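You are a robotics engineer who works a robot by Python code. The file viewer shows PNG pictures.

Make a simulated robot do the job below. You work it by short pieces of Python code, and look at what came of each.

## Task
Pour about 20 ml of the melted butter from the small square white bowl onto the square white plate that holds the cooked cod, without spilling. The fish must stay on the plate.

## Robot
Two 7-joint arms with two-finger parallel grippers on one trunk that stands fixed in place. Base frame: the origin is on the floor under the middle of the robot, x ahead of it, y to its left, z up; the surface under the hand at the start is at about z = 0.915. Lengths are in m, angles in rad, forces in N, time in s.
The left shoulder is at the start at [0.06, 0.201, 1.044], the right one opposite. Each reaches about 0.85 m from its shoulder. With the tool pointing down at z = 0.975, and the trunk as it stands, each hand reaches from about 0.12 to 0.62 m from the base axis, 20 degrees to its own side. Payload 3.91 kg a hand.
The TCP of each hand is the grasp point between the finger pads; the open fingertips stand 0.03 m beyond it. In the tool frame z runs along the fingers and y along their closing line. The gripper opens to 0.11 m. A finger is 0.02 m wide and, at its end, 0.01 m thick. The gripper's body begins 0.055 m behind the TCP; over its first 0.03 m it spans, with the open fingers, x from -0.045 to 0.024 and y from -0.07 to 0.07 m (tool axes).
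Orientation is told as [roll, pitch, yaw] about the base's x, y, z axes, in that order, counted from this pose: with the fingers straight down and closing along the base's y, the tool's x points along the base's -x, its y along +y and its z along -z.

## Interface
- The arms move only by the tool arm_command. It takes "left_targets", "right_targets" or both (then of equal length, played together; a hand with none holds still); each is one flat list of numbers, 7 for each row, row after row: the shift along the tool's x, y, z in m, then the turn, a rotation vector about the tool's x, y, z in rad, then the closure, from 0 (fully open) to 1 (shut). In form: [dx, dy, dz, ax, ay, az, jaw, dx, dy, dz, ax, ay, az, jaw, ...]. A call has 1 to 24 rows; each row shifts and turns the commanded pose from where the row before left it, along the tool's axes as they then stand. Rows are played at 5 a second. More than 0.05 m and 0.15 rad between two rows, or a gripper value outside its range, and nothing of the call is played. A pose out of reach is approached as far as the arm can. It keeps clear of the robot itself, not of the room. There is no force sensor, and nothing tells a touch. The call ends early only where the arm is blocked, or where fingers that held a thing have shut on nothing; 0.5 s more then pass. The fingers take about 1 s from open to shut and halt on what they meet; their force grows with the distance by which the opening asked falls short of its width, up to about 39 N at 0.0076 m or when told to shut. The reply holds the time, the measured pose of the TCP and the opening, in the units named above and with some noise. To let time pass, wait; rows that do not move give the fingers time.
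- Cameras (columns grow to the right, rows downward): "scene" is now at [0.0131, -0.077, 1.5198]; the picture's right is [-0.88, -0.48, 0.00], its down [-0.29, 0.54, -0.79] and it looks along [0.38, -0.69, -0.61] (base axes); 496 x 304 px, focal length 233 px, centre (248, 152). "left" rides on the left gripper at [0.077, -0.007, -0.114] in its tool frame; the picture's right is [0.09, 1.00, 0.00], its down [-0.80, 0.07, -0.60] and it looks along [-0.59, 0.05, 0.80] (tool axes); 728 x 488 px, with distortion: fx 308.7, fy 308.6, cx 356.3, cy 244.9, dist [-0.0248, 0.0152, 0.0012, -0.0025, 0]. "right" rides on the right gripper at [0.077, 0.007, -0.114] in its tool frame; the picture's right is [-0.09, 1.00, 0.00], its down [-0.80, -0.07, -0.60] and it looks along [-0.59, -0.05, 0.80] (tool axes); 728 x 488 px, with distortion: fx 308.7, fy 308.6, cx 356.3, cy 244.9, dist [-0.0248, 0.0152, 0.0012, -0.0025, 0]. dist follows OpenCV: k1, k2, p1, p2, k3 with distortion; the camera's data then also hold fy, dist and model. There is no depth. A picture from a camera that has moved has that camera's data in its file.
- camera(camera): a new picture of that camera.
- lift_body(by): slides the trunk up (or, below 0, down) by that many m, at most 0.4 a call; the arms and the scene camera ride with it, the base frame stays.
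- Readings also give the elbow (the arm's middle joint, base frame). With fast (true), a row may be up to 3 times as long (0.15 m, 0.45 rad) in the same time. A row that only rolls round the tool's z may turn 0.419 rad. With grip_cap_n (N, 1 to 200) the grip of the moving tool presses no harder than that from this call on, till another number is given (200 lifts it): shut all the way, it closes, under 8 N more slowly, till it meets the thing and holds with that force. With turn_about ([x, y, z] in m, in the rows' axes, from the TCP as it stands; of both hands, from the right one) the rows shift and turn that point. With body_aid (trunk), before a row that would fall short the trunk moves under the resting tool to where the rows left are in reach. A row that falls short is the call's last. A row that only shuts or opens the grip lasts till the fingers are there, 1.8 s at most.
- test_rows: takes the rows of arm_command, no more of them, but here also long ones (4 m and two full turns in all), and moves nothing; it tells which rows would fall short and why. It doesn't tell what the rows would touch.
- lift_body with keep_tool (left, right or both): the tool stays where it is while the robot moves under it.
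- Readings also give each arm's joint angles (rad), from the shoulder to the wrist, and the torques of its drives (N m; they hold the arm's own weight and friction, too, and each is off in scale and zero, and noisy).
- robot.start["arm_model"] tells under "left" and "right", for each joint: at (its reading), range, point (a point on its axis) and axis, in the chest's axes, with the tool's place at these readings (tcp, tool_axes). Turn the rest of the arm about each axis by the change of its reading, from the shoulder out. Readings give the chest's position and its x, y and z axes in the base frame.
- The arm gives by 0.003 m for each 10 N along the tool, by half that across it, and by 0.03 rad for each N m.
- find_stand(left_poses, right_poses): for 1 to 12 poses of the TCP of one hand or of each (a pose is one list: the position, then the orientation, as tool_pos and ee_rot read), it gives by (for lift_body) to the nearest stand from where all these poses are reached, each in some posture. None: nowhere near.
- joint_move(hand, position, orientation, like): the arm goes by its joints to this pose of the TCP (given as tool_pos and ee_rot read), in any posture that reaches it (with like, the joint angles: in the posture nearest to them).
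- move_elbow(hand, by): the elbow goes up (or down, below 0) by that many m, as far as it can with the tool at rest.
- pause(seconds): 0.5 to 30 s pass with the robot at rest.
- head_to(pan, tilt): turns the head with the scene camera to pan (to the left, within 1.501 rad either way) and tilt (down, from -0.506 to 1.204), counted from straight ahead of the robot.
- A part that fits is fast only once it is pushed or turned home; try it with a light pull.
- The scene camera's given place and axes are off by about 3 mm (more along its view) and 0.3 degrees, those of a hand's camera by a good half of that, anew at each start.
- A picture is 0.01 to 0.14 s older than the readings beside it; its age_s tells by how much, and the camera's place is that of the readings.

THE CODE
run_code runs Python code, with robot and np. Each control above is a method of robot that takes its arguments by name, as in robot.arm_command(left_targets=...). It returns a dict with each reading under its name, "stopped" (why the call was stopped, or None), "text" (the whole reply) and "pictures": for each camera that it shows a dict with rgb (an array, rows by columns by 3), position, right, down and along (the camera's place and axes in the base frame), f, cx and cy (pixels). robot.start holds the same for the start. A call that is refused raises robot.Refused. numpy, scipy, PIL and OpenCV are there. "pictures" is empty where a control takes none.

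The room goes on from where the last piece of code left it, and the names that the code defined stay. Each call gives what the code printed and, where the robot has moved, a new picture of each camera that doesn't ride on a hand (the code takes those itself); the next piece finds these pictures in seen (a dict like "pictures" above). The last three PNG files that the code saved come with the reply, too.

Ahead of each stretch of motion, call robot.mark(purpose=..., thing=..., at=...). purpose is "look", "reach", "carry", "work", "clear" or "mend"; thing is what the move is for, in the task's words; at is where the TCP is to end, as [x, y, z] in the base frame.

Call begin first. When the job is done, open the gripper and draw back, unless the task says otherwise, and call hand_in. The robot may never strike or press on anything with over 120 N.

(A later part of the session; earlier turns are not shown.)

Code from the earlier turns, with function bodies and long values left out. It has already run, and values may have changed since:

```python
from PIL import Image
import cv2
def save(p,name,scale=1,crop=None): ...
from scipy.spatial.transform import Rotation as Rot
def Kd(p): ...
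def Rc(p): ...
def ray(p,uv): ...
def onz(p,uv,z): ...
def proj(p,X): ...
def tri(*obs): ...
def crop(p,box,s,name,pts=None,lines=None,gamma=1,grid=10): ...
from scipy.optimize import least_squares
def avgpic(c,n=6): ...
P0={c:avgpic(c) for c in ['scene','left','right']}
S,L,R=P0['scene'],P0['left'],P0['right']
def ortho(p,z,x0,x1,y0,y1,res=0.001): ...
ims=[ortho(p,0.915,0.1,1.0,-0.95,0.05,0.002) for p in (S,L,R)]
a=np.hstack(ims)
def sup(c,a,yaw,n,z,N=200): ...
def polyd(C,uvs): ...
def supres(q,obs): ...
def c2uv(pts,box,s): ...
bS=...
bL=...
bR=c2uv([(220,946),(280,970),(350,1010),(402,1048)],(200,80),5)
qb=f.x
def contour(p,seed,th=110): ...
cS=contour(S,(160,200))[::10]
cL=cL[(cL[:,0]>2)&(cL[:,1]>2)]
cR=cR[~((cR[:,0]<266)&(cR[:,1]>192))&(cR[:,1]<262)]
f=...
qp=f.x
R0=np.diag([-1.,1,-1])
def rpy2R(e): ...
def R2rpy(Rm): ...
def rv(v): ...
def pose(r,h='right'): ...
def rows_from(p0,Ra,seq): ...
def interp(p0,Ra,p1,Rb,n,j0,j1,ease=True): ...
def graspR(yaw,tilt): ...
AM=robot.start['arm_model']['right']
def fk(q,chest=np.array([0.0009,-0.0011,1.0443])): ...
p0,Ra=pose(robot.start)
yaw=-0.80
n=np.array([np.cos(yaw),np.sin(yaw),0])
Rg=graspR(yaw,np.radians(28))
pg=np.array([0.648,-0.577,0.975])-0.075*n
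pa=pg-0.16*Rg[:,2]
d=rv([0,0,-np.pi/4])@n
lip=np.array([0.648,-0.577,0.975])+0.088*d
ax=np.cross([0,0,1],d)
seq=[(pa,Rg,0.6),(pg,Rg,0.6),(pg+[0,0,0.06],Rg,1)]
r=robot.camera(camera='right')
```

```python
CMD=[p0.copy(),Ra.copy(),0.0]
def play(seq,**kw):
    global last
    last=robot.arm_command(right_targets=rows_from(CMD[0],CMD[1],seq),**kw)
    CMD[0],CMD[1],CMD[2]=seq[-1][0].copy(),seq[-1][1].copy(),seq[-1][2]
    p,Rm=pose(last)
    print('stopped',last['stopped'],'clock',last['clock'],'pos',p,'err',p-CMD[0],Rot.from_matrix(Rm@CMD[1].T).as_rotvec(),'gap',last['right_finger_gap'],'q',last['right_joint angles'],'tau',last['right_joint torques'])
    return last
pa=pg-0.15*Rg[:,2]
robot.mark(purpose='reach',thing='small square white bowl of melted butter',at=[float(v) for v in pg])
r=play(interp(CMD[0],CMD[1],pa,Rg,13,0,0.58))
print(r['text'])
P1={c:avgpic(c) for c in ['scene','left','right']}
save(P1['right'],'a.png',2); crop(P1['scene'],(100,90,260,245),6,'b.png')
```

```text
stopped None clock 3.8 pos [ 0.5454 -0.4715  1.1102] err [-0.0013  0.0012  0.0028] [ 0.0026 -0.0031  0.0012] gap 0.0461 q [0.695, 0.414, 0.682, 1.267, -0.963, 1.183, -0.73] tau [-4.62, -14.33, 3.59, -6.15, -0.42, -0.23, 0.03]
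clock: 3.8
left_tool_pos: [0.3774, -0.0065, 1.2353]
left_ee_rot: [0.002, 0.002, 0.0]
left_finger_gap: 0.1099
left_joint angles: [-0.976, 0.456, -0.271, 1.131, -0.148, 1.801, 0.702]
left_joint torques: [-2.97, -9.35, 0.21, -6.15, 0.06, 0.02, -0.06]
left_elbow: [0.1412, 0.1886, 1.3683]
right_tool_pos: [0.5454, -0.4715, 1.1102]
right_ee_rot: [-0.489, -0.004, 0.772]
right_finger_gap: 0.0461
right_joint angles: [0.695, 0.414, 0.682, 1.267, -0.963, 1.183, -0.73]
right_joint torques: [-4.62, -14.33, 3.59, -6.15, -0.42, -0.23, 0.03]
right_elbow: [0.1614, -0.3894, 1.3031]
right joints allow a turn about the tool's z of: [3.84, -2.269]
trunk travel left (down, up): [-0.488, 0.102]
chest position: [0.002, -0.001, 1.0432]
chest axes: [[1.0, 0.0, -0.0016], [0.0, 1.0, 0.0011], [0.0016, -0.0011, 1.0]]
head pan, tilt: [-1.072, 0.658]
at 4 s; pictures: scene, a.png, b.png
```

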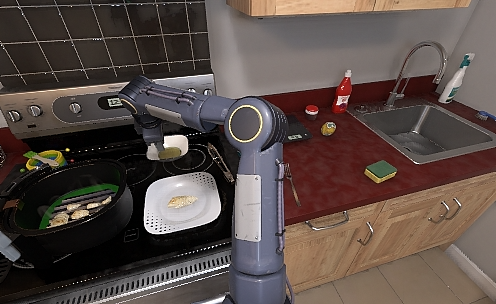

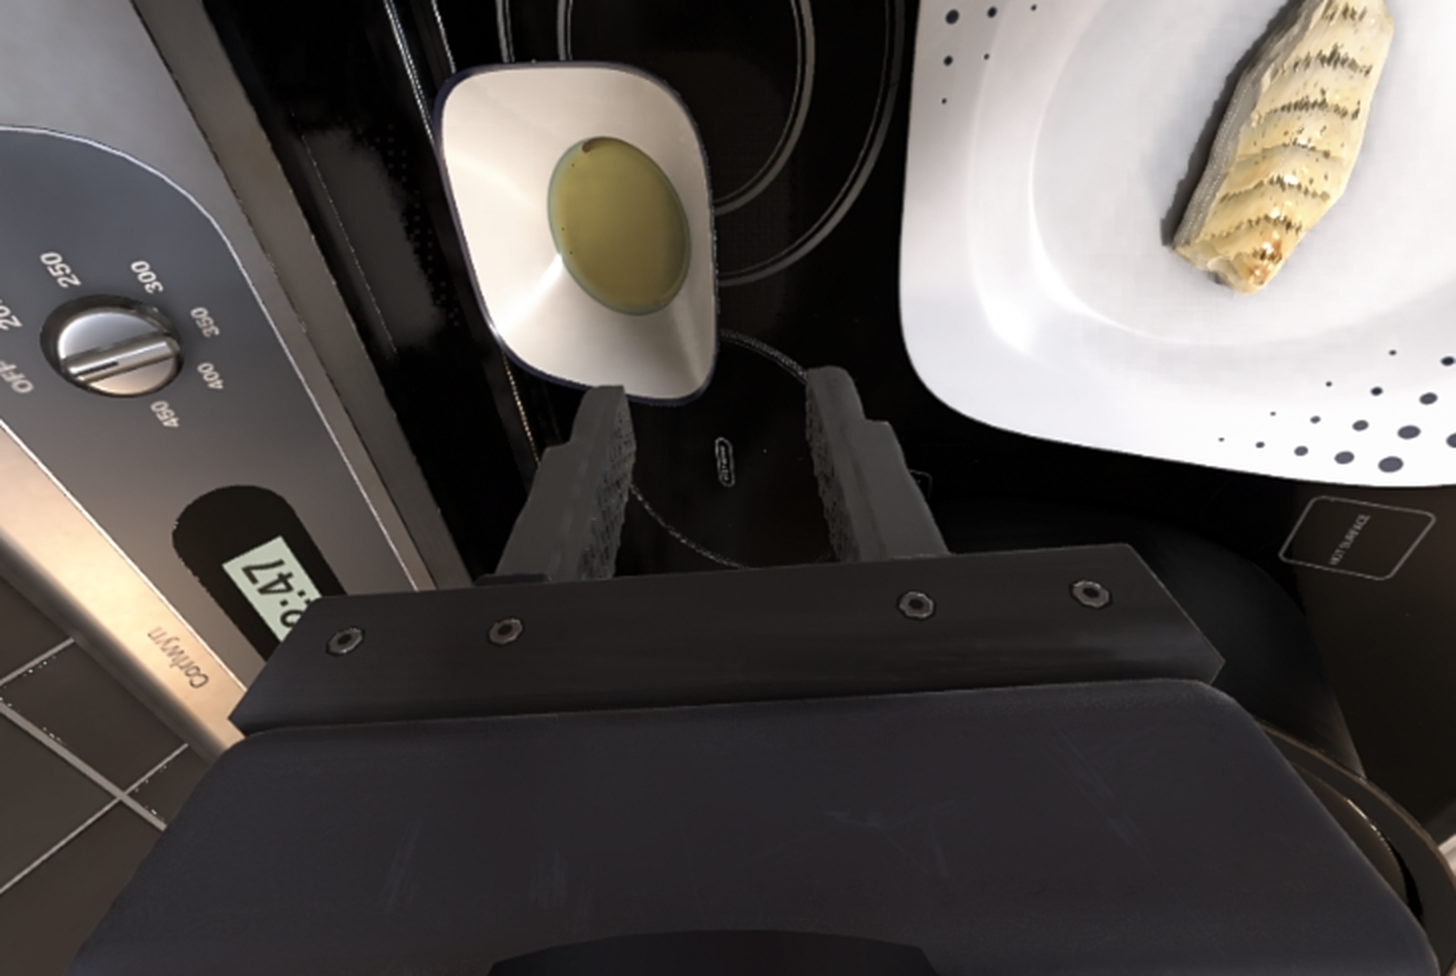

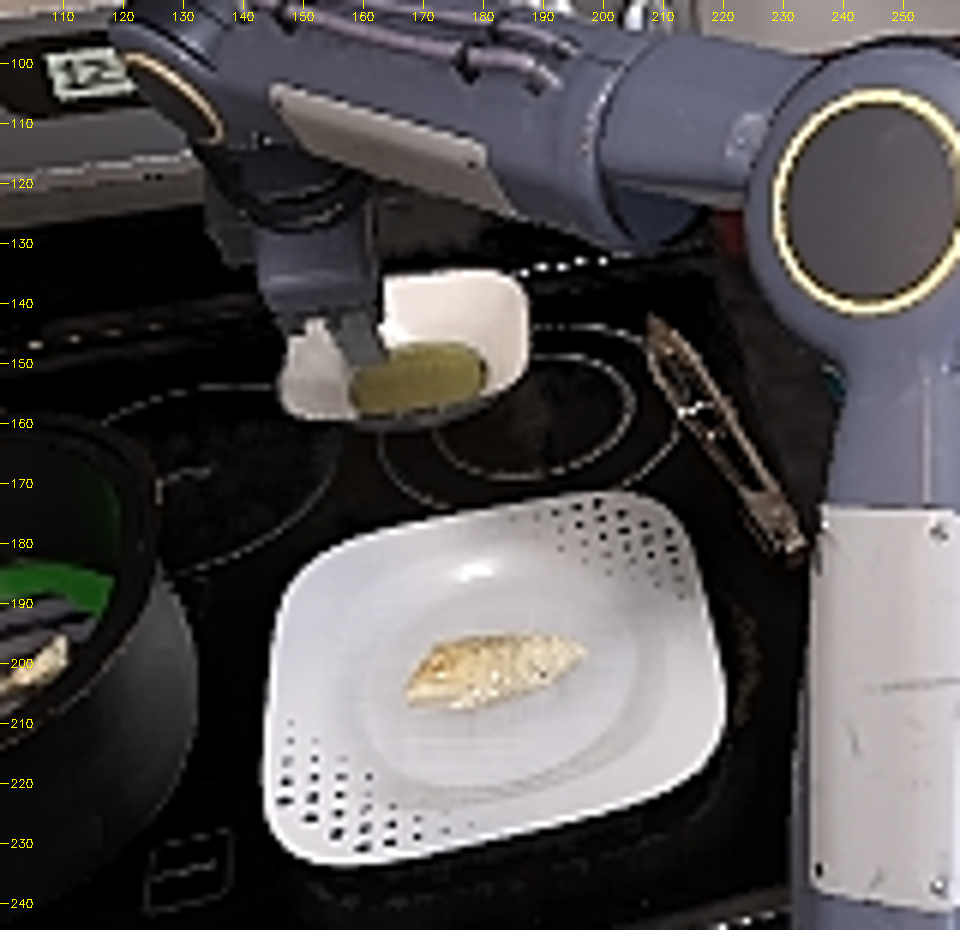

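```python
from scipy.ndimage import map_coordinates, gaussian_filter1d
R1,S1,L1=P1['right'],P1['scene'],P1['left']
def snap(p,C,feat,rng=3,sign=-1,minq=0):
    # move each point of closed curve C along outward normal to strongest gradient of feat (sign -1: falling outward)
    T=np.roll(C,-1,0)-np.roll(C,1,0);N=np.c_[T[:,1],-T[:,0]];N/=np.linalg.norm(N,axis=1)[:,None]+1e-12
    if ((C-C.mean(0))*N).sum()<0:N=-N
    s=np.arange(-rng-1,rng+1.01,0.1);out=[];qs=[]
    for c,nn in zip(C,N):
        v=map_coordinates(feat,[c[1]+s*nn[1],c[0]+s*nn[0]],order=1,mode='nearest')
        g=sign*gaussian_filter1d(v,6,order=1)*10;g[:10]=-1e9;g[-10:]=-1e9
        i=g.argmax();out.append(c+s[i]*nn);qs.append(g[i])
    return np.array(out),np.array(qs)
gray=lambda p:p['rgb'].astype(float).mean(2)
c=contour(R1,(250,80),70)[::12]
c=np.c_[gaussian_filter1d(c[:,0],1.5,mode='wrap'),gaussian_filter1d(c[:,1],1.5,mode='wrap')]
bR1,q=snap(R1,c,gray(R1),2)
bR1=bR1[~((bR1[:,0]>290)&(bR1[:,0]<316)&(bR1[:,1]>185))]
crop(R1,(205,20,375,210),6,'a.png',pts=bR1,gamma=0.7)
crop(R1,(260,55,370,170),10,'b.png')
bS1,q=snap(S1,proj(S1,sup(qb[:2],*qb[2:],61))[:-1],gray(S1),2); bS1=bS1[~((bS1[:,0]<165)&(bS1[:,1]<148))]
bL1,q=snap(L1,proj(L1,sup(qb[:2],*qb[2:],101))[:-1],gray(L1),2); bL1=bL1[(bL1[:,0]>2)]
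f=least_squares(supres,qb,args=([(S1,bS1),(L1,bL1),(R,bR),(R1,bR1)],),x_scale=[.01,.01,.01,.1,1,.01],loss='soft_l1')
print('bowl',f.x,np.std(f.fun)); qb=f.x
crop(R1,(205,20,375,210),6,'c.png',lines=[proj(R1,sup(qb[:2],*qb[2:]))],gamma=0.7)
print('logo',tri((R,(409.3,205.5)),(L,(180,160.3)),(R1,(677.5,268.5))))
print('dot',tri((R,(384.8,200)),(L,(135.7,145.7)),(R1,(695,231.8))))
```

```text
bowl [ 0.6523 -0.5796  0.0764 -0.8496  3.6397  0.9668] 1.0783548985448452
logo (array([ 0.4907, -0.2542,  0.9191]), [np.float64(0.0017181632542100584), np.float64(0.001924371858515742), np.float64(0.0008014643905208644)])
dot (array([ 0.466 , -0.297 ,  0.9395]), [np.float64(0.0012585385288589074), np.float64(0.002016358450689051), np.float64(0.0011358085166460411)])
at 4 s; pictures: a.png, b.png, c.png
```

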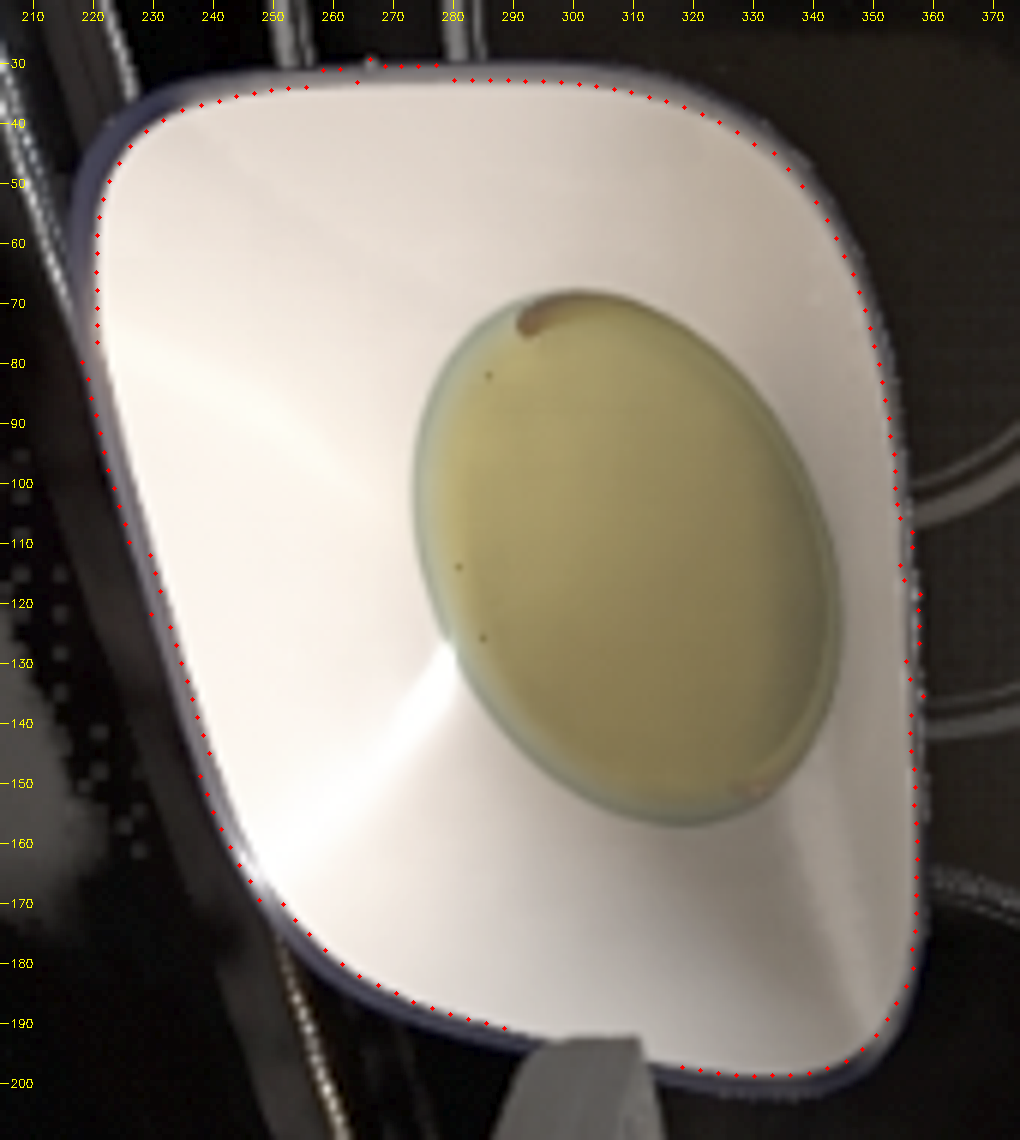

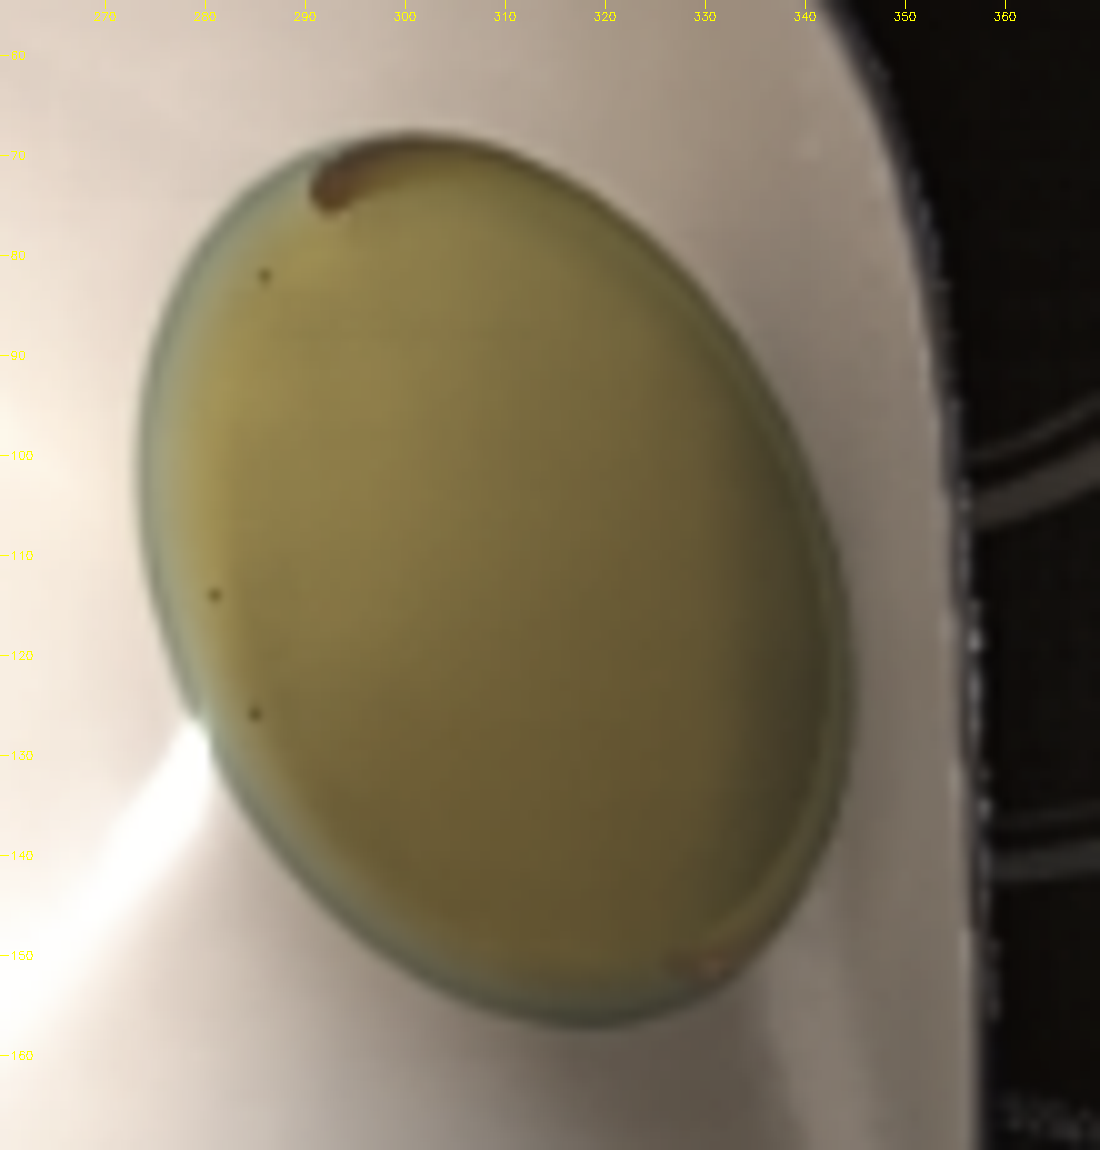

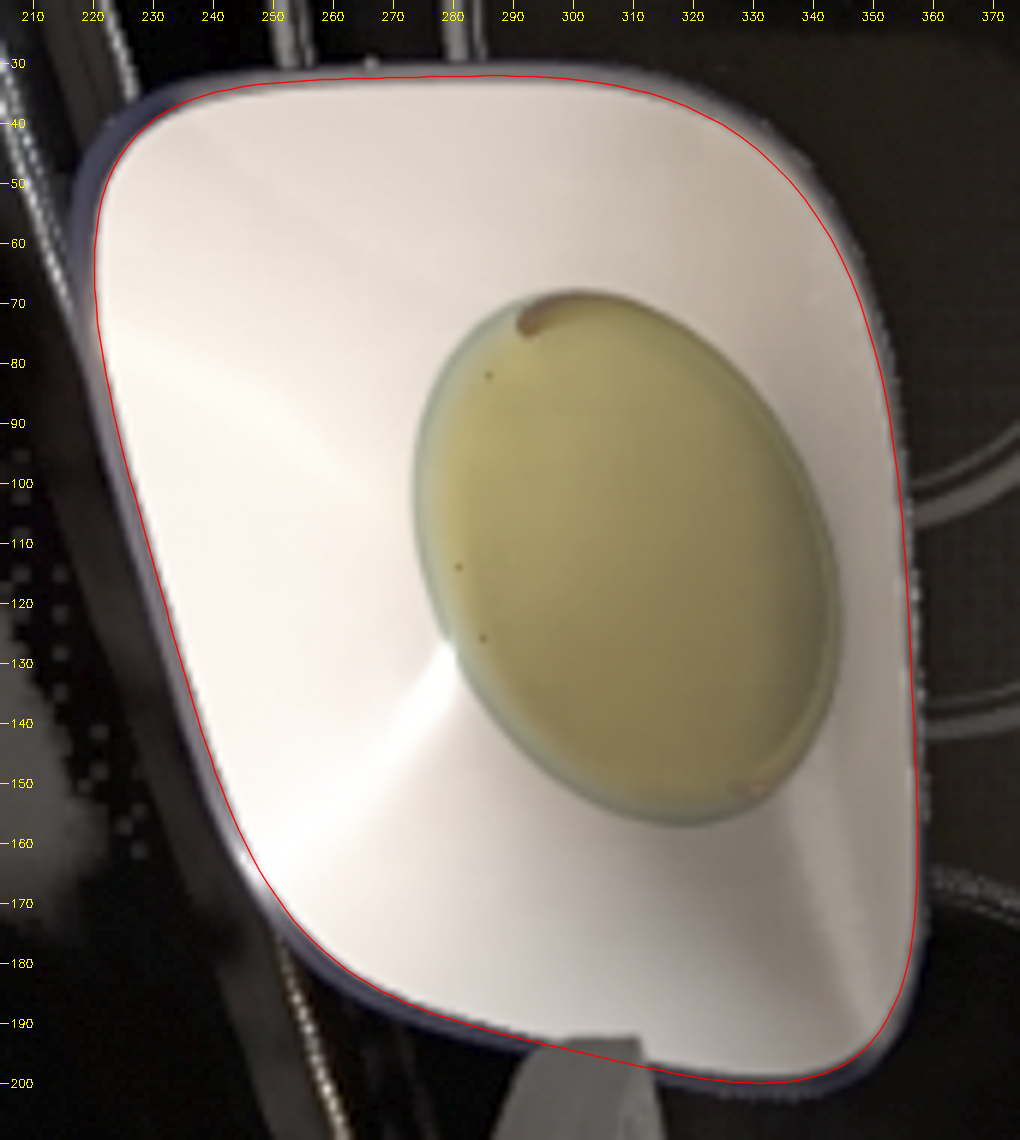

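```python
def yellow(p):
    a=p['rgb'].astype(float)+5; return (a[...,1]-a[...,2])/a[...,1]*255
def poolc(p,seed,th=45,step=10,rng=4):
    g=cv2.resize(yellow(p).astype(np.float32),None,fx=4,fy=4,interpolation=cv2.INTER_CUBIC)
    m=(g>th).astype(np.uint8); n,lab=cv2.connectedComponents(m)
    m=(lab==lab[int(seed[1]*4),int(seed[0]*4)]).astype(np.uint8)
    c=max(cv2.findContours(m,cv2.RETR_EXTERNAL,cv2.CHAIN_APPROX_NONE)[0],key=len)[:,0]
    c=((c+0.5)/4-0.5)[::step]
    c=np.c_[gaussian_filter1d(c[:,0],1.5,mode='wrap'),gaussian_filter1d(c[:,1],1.5,mode='wrap')]
    return snap(p,c,p['rgb'][...,0].astype(float)*.5+p['rgb'][...,2]*.5,rng,+1)[0]
lR1=poolc(R1,(310,110),rng=5)
crop(R1,(260,55,370,170),8,'a.png',pts=lR1)
for z in [0.925,0.93,0.935,0.94]:
    f=least_squares(lambda q:supres([*q,z],[(R1,lR1)]),[.652,-.58,.045,-.85,2.2],x_scale=[.01,.01,.01,.1,1],loss='soft_l1');print(z,f.x,np.std(f.fun))
for z in [0.9668]:
    f=least_squares(lambda q:supres([*q,z],[(R1,bR1)]),qb[:5],x_scale=[.01,.01,.01,.1,1],loss='cauchy',f_scale=0.4);print('rim',z,f.x,np.median(abs(f.fun)))
W=np.array([onz(R1,u,0.9668) for u in bR1])[:,:2]-f.x[:2]
ang=(np.degrees(np.arctan2(W[:,1],W[:,0])-f.x[3]))%360;o=np.argsort(ang)
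print(np.c_[ang,np.linalg.norm(W,axis=1)*1000,f.fun][o][::4].round(1).tolist())
Image.fromarray(ortho(R1,0.9668,0.53,0.77,-0.70,-0.46,0.0003)).save('b.png')
crop(L1,(0,205,60,305),10,'c.png',gamma=0.5)
```

```text
0.925 [ 0.6579 -0.5824  0.0466 -0.9127  1.9983] 0.19527047138466797
0.93 [ 0.6542 -0.5807  0.0458 -0.897   1.999 ] 0.19529757667092426
0.935 [ 0.6505 -0.5789  0.045  -0.9442  1.997 ] 0.19516189831272043
0.94 [ 0.6468 -0.5771  0.0441 -0.8655  2.0005] 0.1952873582958589
rim 0.9668 [ 0.6517 -0.5794  0.0755 -0.8446  3.8695] 0.33470283613606855
[[2.5, 81.4, 3.5], [11.3, 78.5, 0.9], [20.7, 81.8, 0.9], [29.3, 90.6, 3.2], [38.2, 94.2, 3.1], [48.2, 89.1, 0.1], [59.5, 84.5, -0.2], [71.2, 79.2, -0.1], [110.6, 79.7, -0.3], [121.1, 84.4, -0.6], [131.9, 88.7, -0.3], [142.9, 87.7, -0.0], [152.1, 84.0, 0.4], [160.3, 79.8, 0.1], [168.5, 77.1, 0.1], [176.7, 75.6, -0.0], [184.7, 77.6, 2.0], [191.2, 77.0, 0.1], [197.2, 78.9, 0.2], [202.9, 81.3, 0.1], [208.8, 84.1, 0.1], [214.3, 87.0, 0.3], [220.1, 89.0, 0.4], [226.6, 89.5, 0.4], [233.6, 87.3, -0.2], [240.7, 84.0, -0.5], [248.0, 80.7, -0.1], [256.2, 77.6, 0.0], [265.1, 77.6, 2.7], [273.6, 78.5, 4.1], [283.2, 77.4, -0.0], [292.9, 81.0, -0.4], [303.4, 86.0, -0.3], [314.3, 89.4, 0.1], [322.2, 88.1, 0.0], [329.6, 86.1, 0.8], [338.1, 86.9, 3.9], [345.7, 84.2, 4.0], [353.8, 82.0, 3.8]]
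at 4 s; pictures: a.png, b.png, c.png
```

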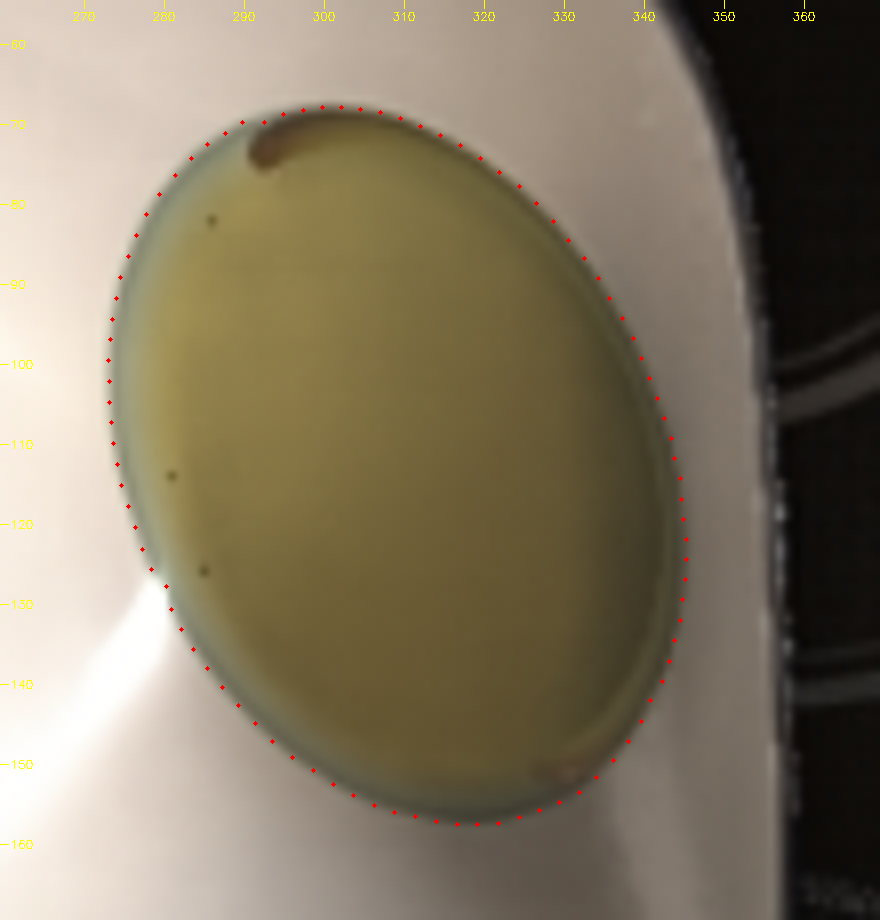

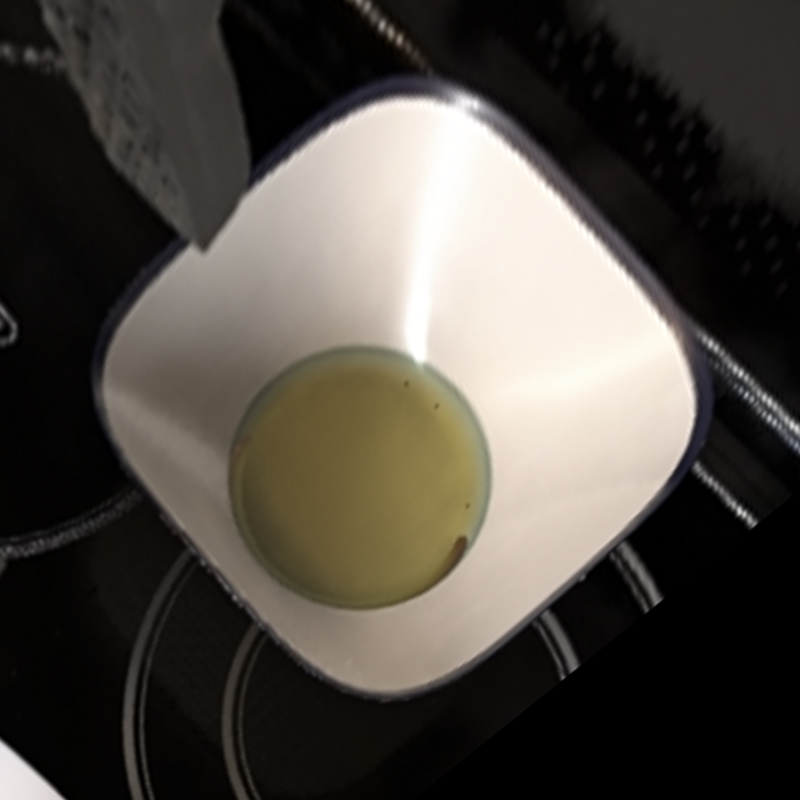

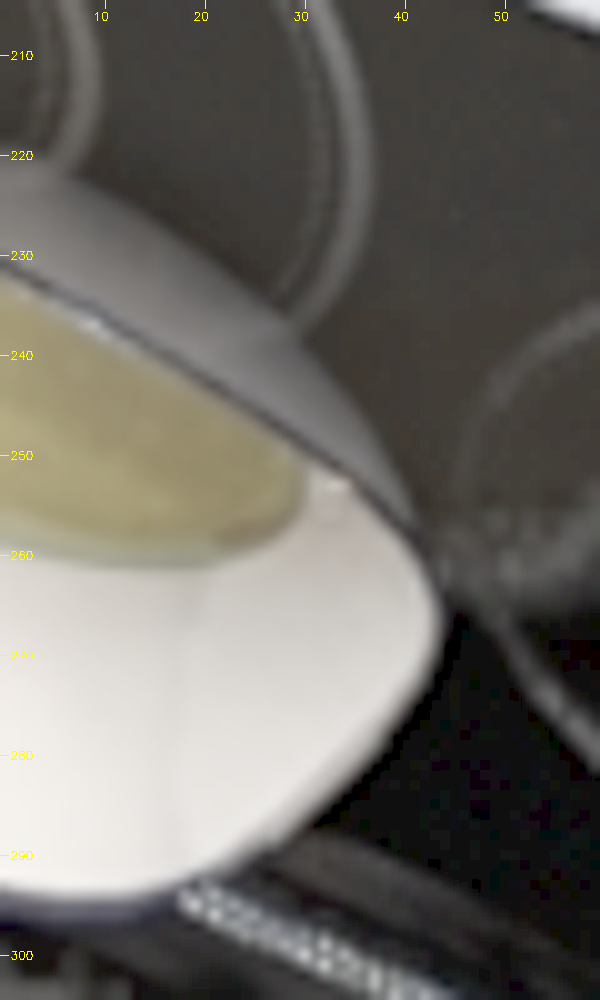

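```python
CMD[0],CMD[1]=pose(last)
yaw=-0.845;n=np.array([np.cos(yaw),np.sin(yaw),0]);cb=np.array([0.6517,-0.5794,0.9668])
Rg=graspR(yaw,np.radians(39)); pg=cb-0.0775*n
pb=pg-0.055*Rg[:,2]
seq=interp(CMD[0],CMD[1],pb,Rg,7,CMD[2],0.75)
print(robot.test_rows(right_targets=rows_from(CMD[0],CMD[1],seq+[(pg,Rg,0.75)]))['text'])
robot.mark(purpose='reach',thing='small square white bowl of melted butter',at=[float(v) for v in pg])
r=play(seq)
P2={c:avgpic(c) for c in ['scene','left','right']};R2=P2['right']
crop(R2,(100,0,500,330),4,'a.png',lines=[proj(R2,sup(cb[:2],0.0755,yaw,3.87,0.9668)),proj(R2,sup(cb[:2],0.0452,yaw,2,0.9335))],gamma=0.7,grid=20)
crop(P2['left'],(0,150,150,310),6,'b.png',gamma=0.6)
```

```text
every row is in reach
stopped None clock 5.7 pos [ 0.5774 -0.495   1.0084] err [ 0.0001  0.0005 -0.0011] [-0.0028  0.0042 -0.0028] gap 0.027 q [0.663, 0.545, 0.522, 1.442, -1.34, 0.859, -0.34] tau [-4.94, -16.61, 4.12, -5.73, -0.37, -0.19, -0.07]
at 6 s; pictures: scene, a.png, b.png
```

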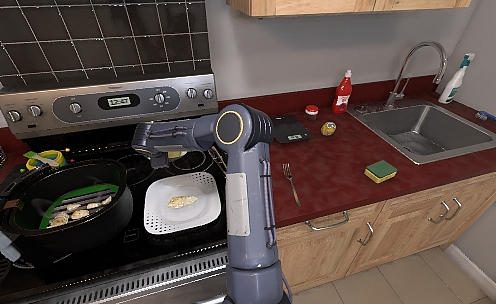

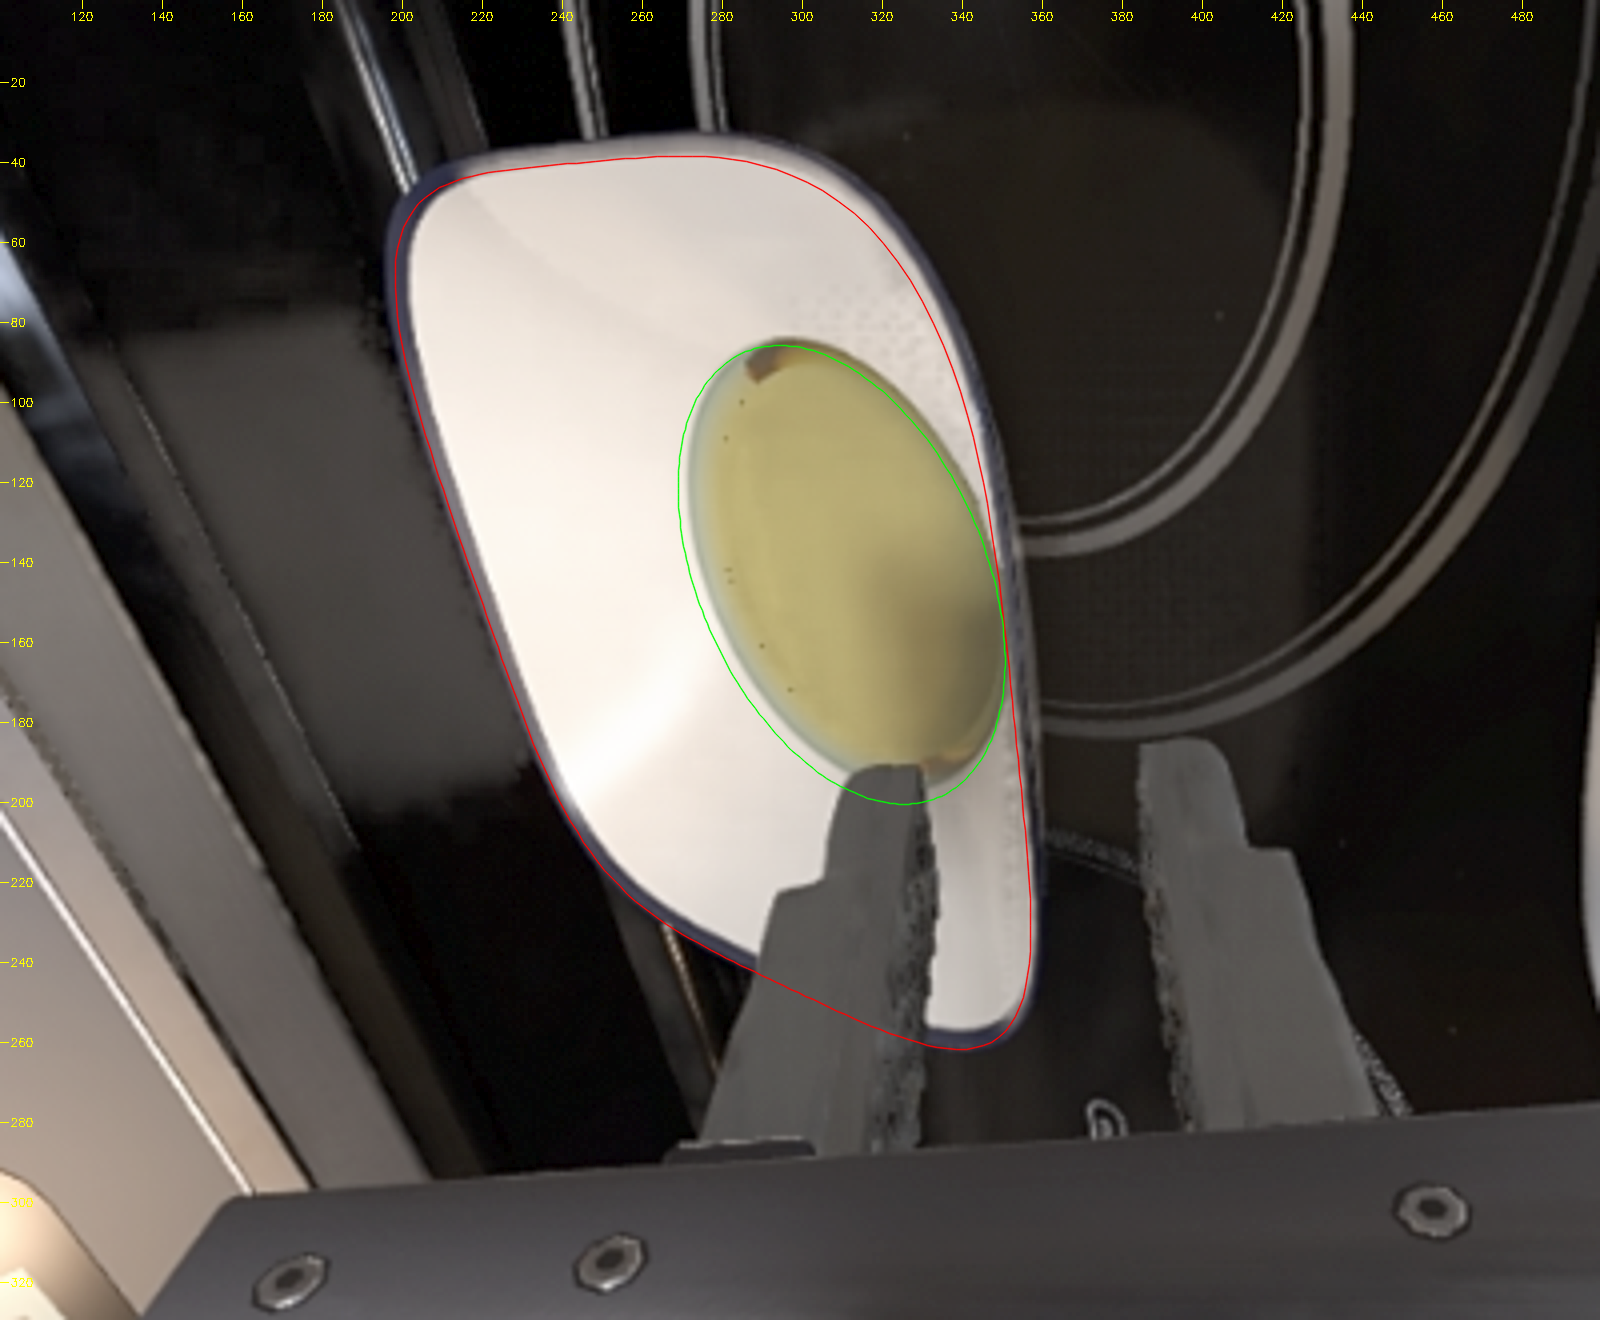

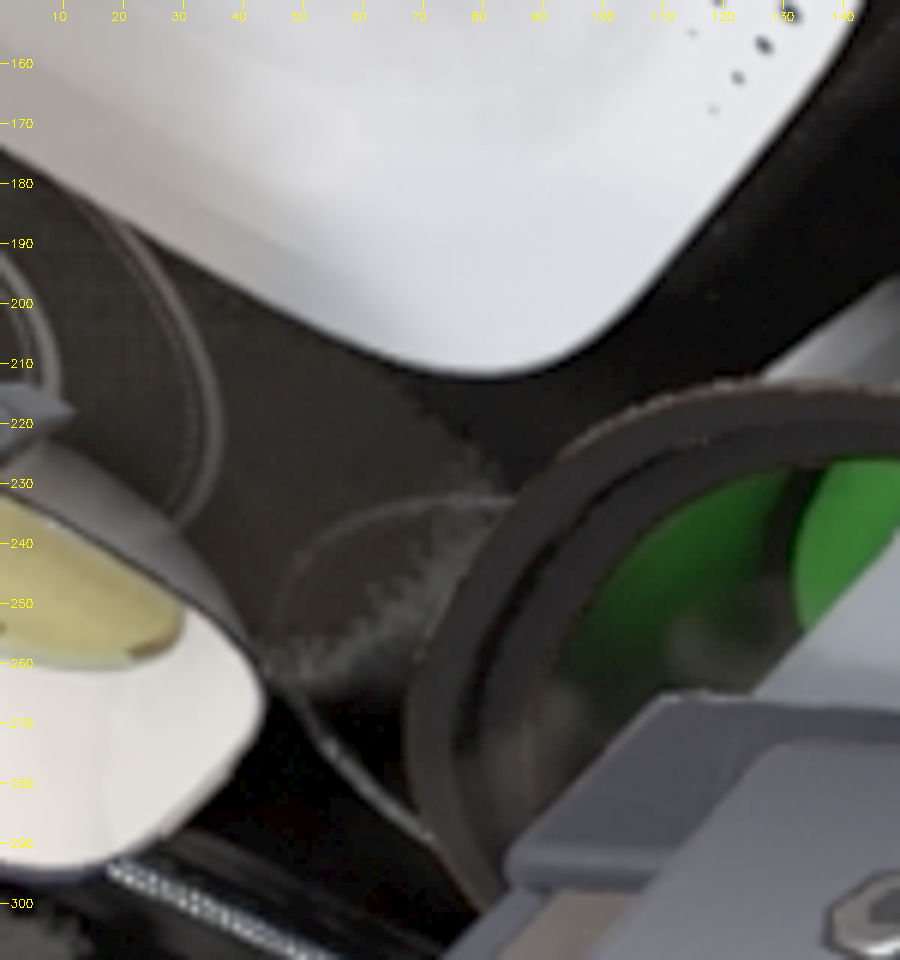

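```python
def adj(p,e):
    q=dict(p);M=Rc(p);q['position']=np.array(p['position'])+M@e[:3];M=M@rv(e[3:]);q['right'],q['down'],q['along']=M.T;return q
def rimpts(p,q,shift=(0,0),N=160,rng=3):
    C=proj(p,q)[:-1]+shift
    return snap(p,C,gray(p),rng)
bR2,g=rimpts(R2,sup(cb[:2],0.075,yaw,3.87,0.9668,161),(2.3,-3),rng=2)
k=(g>25)&~((bR2[:,0]>285)&(bR2[:,0]<335)&(bR2[:,1]>230));bR2=bR2[k]
bR1,g=rimpts(R1,sup(cb[:2],0.0752,yaw,3.87,0.9668,161),rng=1.3)
k=(g>25)&~((bR1[:,0]>288)&(bR1[:,0]<317)&(bR1[:,1]>185));bR1=bR1[k]
lR2=poolc(R2,(310,130),rng=5);lR2=lR2[~((lR2[:,0]>308)&(lR2[:,0]<333)&(lR2[:,1]>185))&(lR2[:,0]<346)]
def res(x):
    c=x[:2];a,yw,nn,zr,rl,zl=x[2:8];eR=x[8:14];eL=x[14:20];eS=x[20:26];e1=x[26:32];e2=x[32:38]
    A1,A2,A0,AL,AS=adj(R1,eR+e1),adj(R2,eR+e2),adj(R,eR),adj(L1,eL),adj(S1,eS)
    r=[supres([*c,a,yw,nn,zr],[(A1,bR1),(A2,bR2)])/1.0,supres([*c,a,yw,nn,zr],[(AL,bL1),(AS,bS1)])/2,
       supres([*c,rl,yw,2,zl],[(A1,lR1),(A2,lR2)])/1.0,supres(x[38:44],[(adj(S,eS),cS[::2]),(adj(L,eL),cL[::2]),(A0,cR[::2])])/2]
    s=np.array([.0018]*3+[.003]*3);s2=np.array([.0007]*3+[.003]*3)
    return np.concatenate(r+[eR/s,eL/s,eS/s/1.7,e1/s2,e2/s2])
x0=np.r_[cb[:2],.0755,yaw,3.87,.9668,.045,.9335,np.zeros(30),qp]
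f=least_squares(res,x0,x_scale='jac',loss='soft_l1',max_nfev=30);xb=f.x
print(xb[:8]);print(xb[8:38].reshape(-1,6));print(xb[38:])
A2=adj(R2,xb[8:14]+xb[32:38])
crop(R2,(180,20,420,280),5,'a.png',lines=[proj(A2,sup(xb[:2],*xb[2:6])),proj(A2,sup(xb[:2],xb[6],0,2,xb[7]))],pts=np.r_[bR2,lR2],gamma=0.7,grid=20)
crop(R2,(320,90,390,260),7,'b.png',gamma=0.5)
print(proj(adj(R2,xb[8:14]),[CMD[0]+CMD[1]@[0.008,s*0.0135,0.03] for s in (-1,1)]))
print('logo',tri((adj(R,xb[8:14]),(409.3,205.5)),(adj(L,xb[14:20]),(180,160.3)),(adj(R1,xb[8:14]+xb[26:32]),(677.5,268.5))))
```

```text
[ 0.6579 -0.5867  0.078  -0.8445  3.9667  0.9596  0.0469  0.9247]
[[-0.0022 -0.0007 -0.0028  0.0028  0.0011  0.0026]
 [-0.0001  0.0003  0.0018  0.0001  0.0024 -0.0001]
 [ 0.0008  0.0004  0.0003 -0.0014  0.0017 -0.0012]
 [-0.0013 -0.0002  0.0001 -0.      0.0005  0.0015]
 [ 0.0004  0.0004 -0.0002 -0.0004 -0.0001  0.0001]]
[ 0.4384 -0.4165  0.1158 -0.7931  4.1913  0.938 ]
[[332.5423 196.4846]
 [384.2515 192.3584]]
logo (array([ 0.4909, -0.2537,  0.9168]), [np.float64(0.00010472795998402817), np.float64(0.0004051983138067051), np.float64(0.0004493266062462351)])
at 6 s; pictures: a.png, b.png
```

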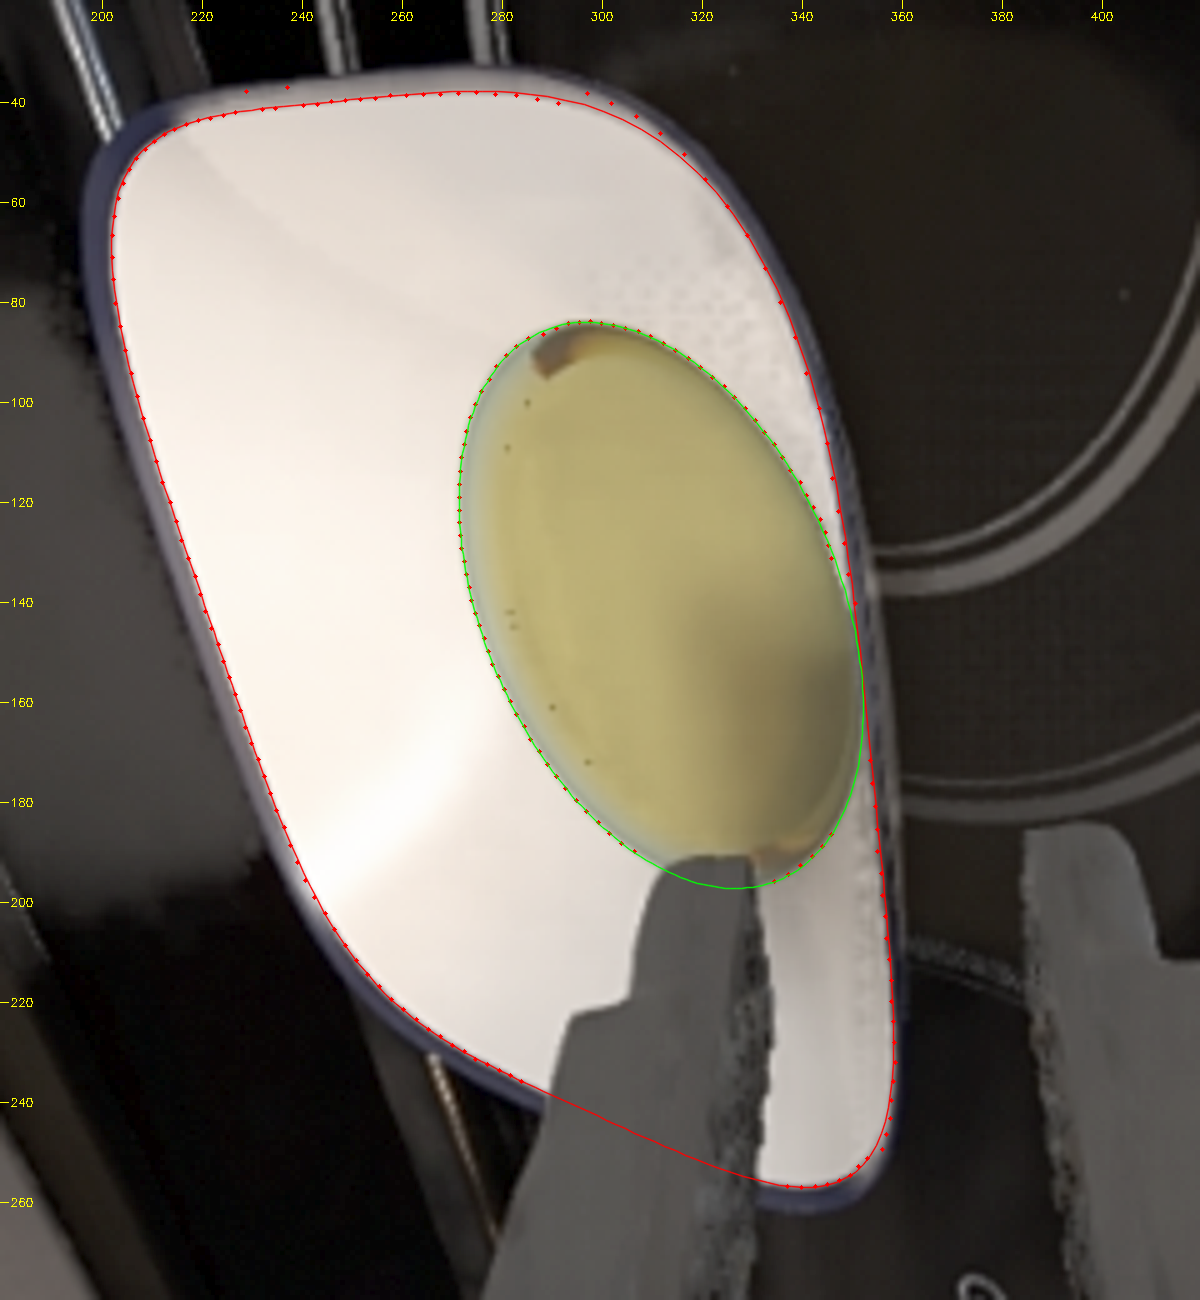

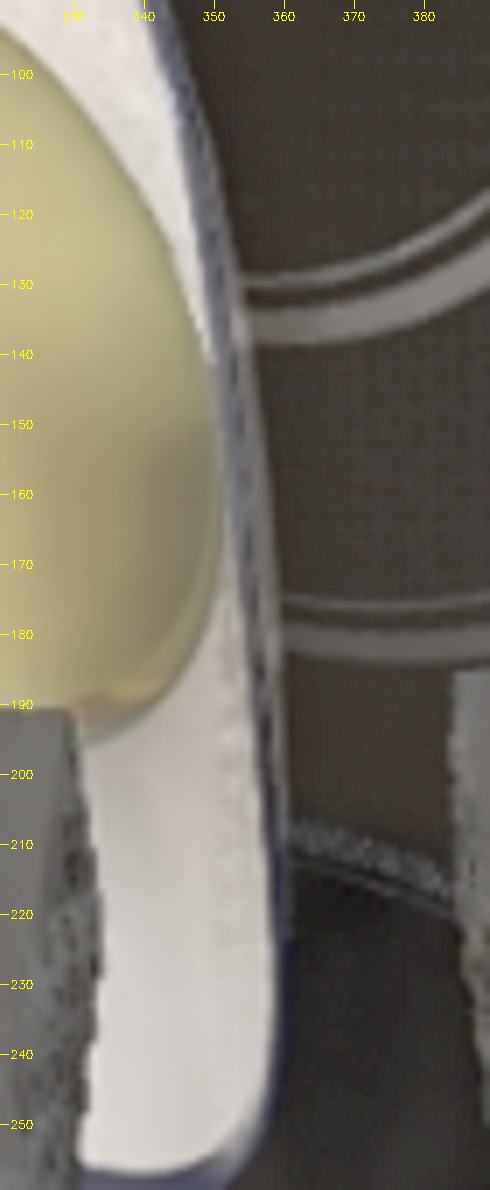

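```python
yaw=xb[3];n=np.array([np.cos(yaw),np.sin(yaw),0]);cb=np.r_[xb[:2],xb[5]]
rim=cb-xb[2]*n
pm,Rm=pose(last);print('rim in tool',Rm.T@(rim-pm))
pg=rim+0.0015*Rg[:,1]-0.003*Rg[:,2]
print(pg,Rg.T@(pg-CMD[0]))
robot.mark(purpose='reach',thing='small square white bowl of melted butter',at=[float(v) for v in pg])
seq=interp(CMD[0],CMD[1],pg,Rg,6,0.82,0.82)
r=play(seq)
P3={c:avgpic(c) for c in ['scene','left','right']};R3=P3['right'];A3=adj(R3,xb[8:14])
crop(R3,(120,0,450,330),4,'a.png',lines=[proj(A3,sup(xb[:2],*xb[2:6])),proj(A3,sup(xb[:2],xb[6],0,2,xb[7]))],gamma=0.7,grid=20)
crop(P3['left'],(0,150,150,310),6,'b.png',gamma=0.6)
```

```text
rim in tool [ 0.0003 -0.0035  0.0656]
[ 0.6041 -0.5261  0.9609] [ 0.0002 -0.001   0.0633]
stopped None clock 8.0 pos [ 0.603  -0.5283  0.9605] err [-0.0011 -0.0022 -0.0004] [-0.0021  0.0034 -0.0018] gap 0.0199 q [0.668, 0.695, 0.471, 1.306, -1.384, 0.794, -0.367] tau [-5.18, -17.8, 3.81, -5.19, -0.4, -0.33, -0.05]
at 8 s; pictures: scene, a.png, b.png
```

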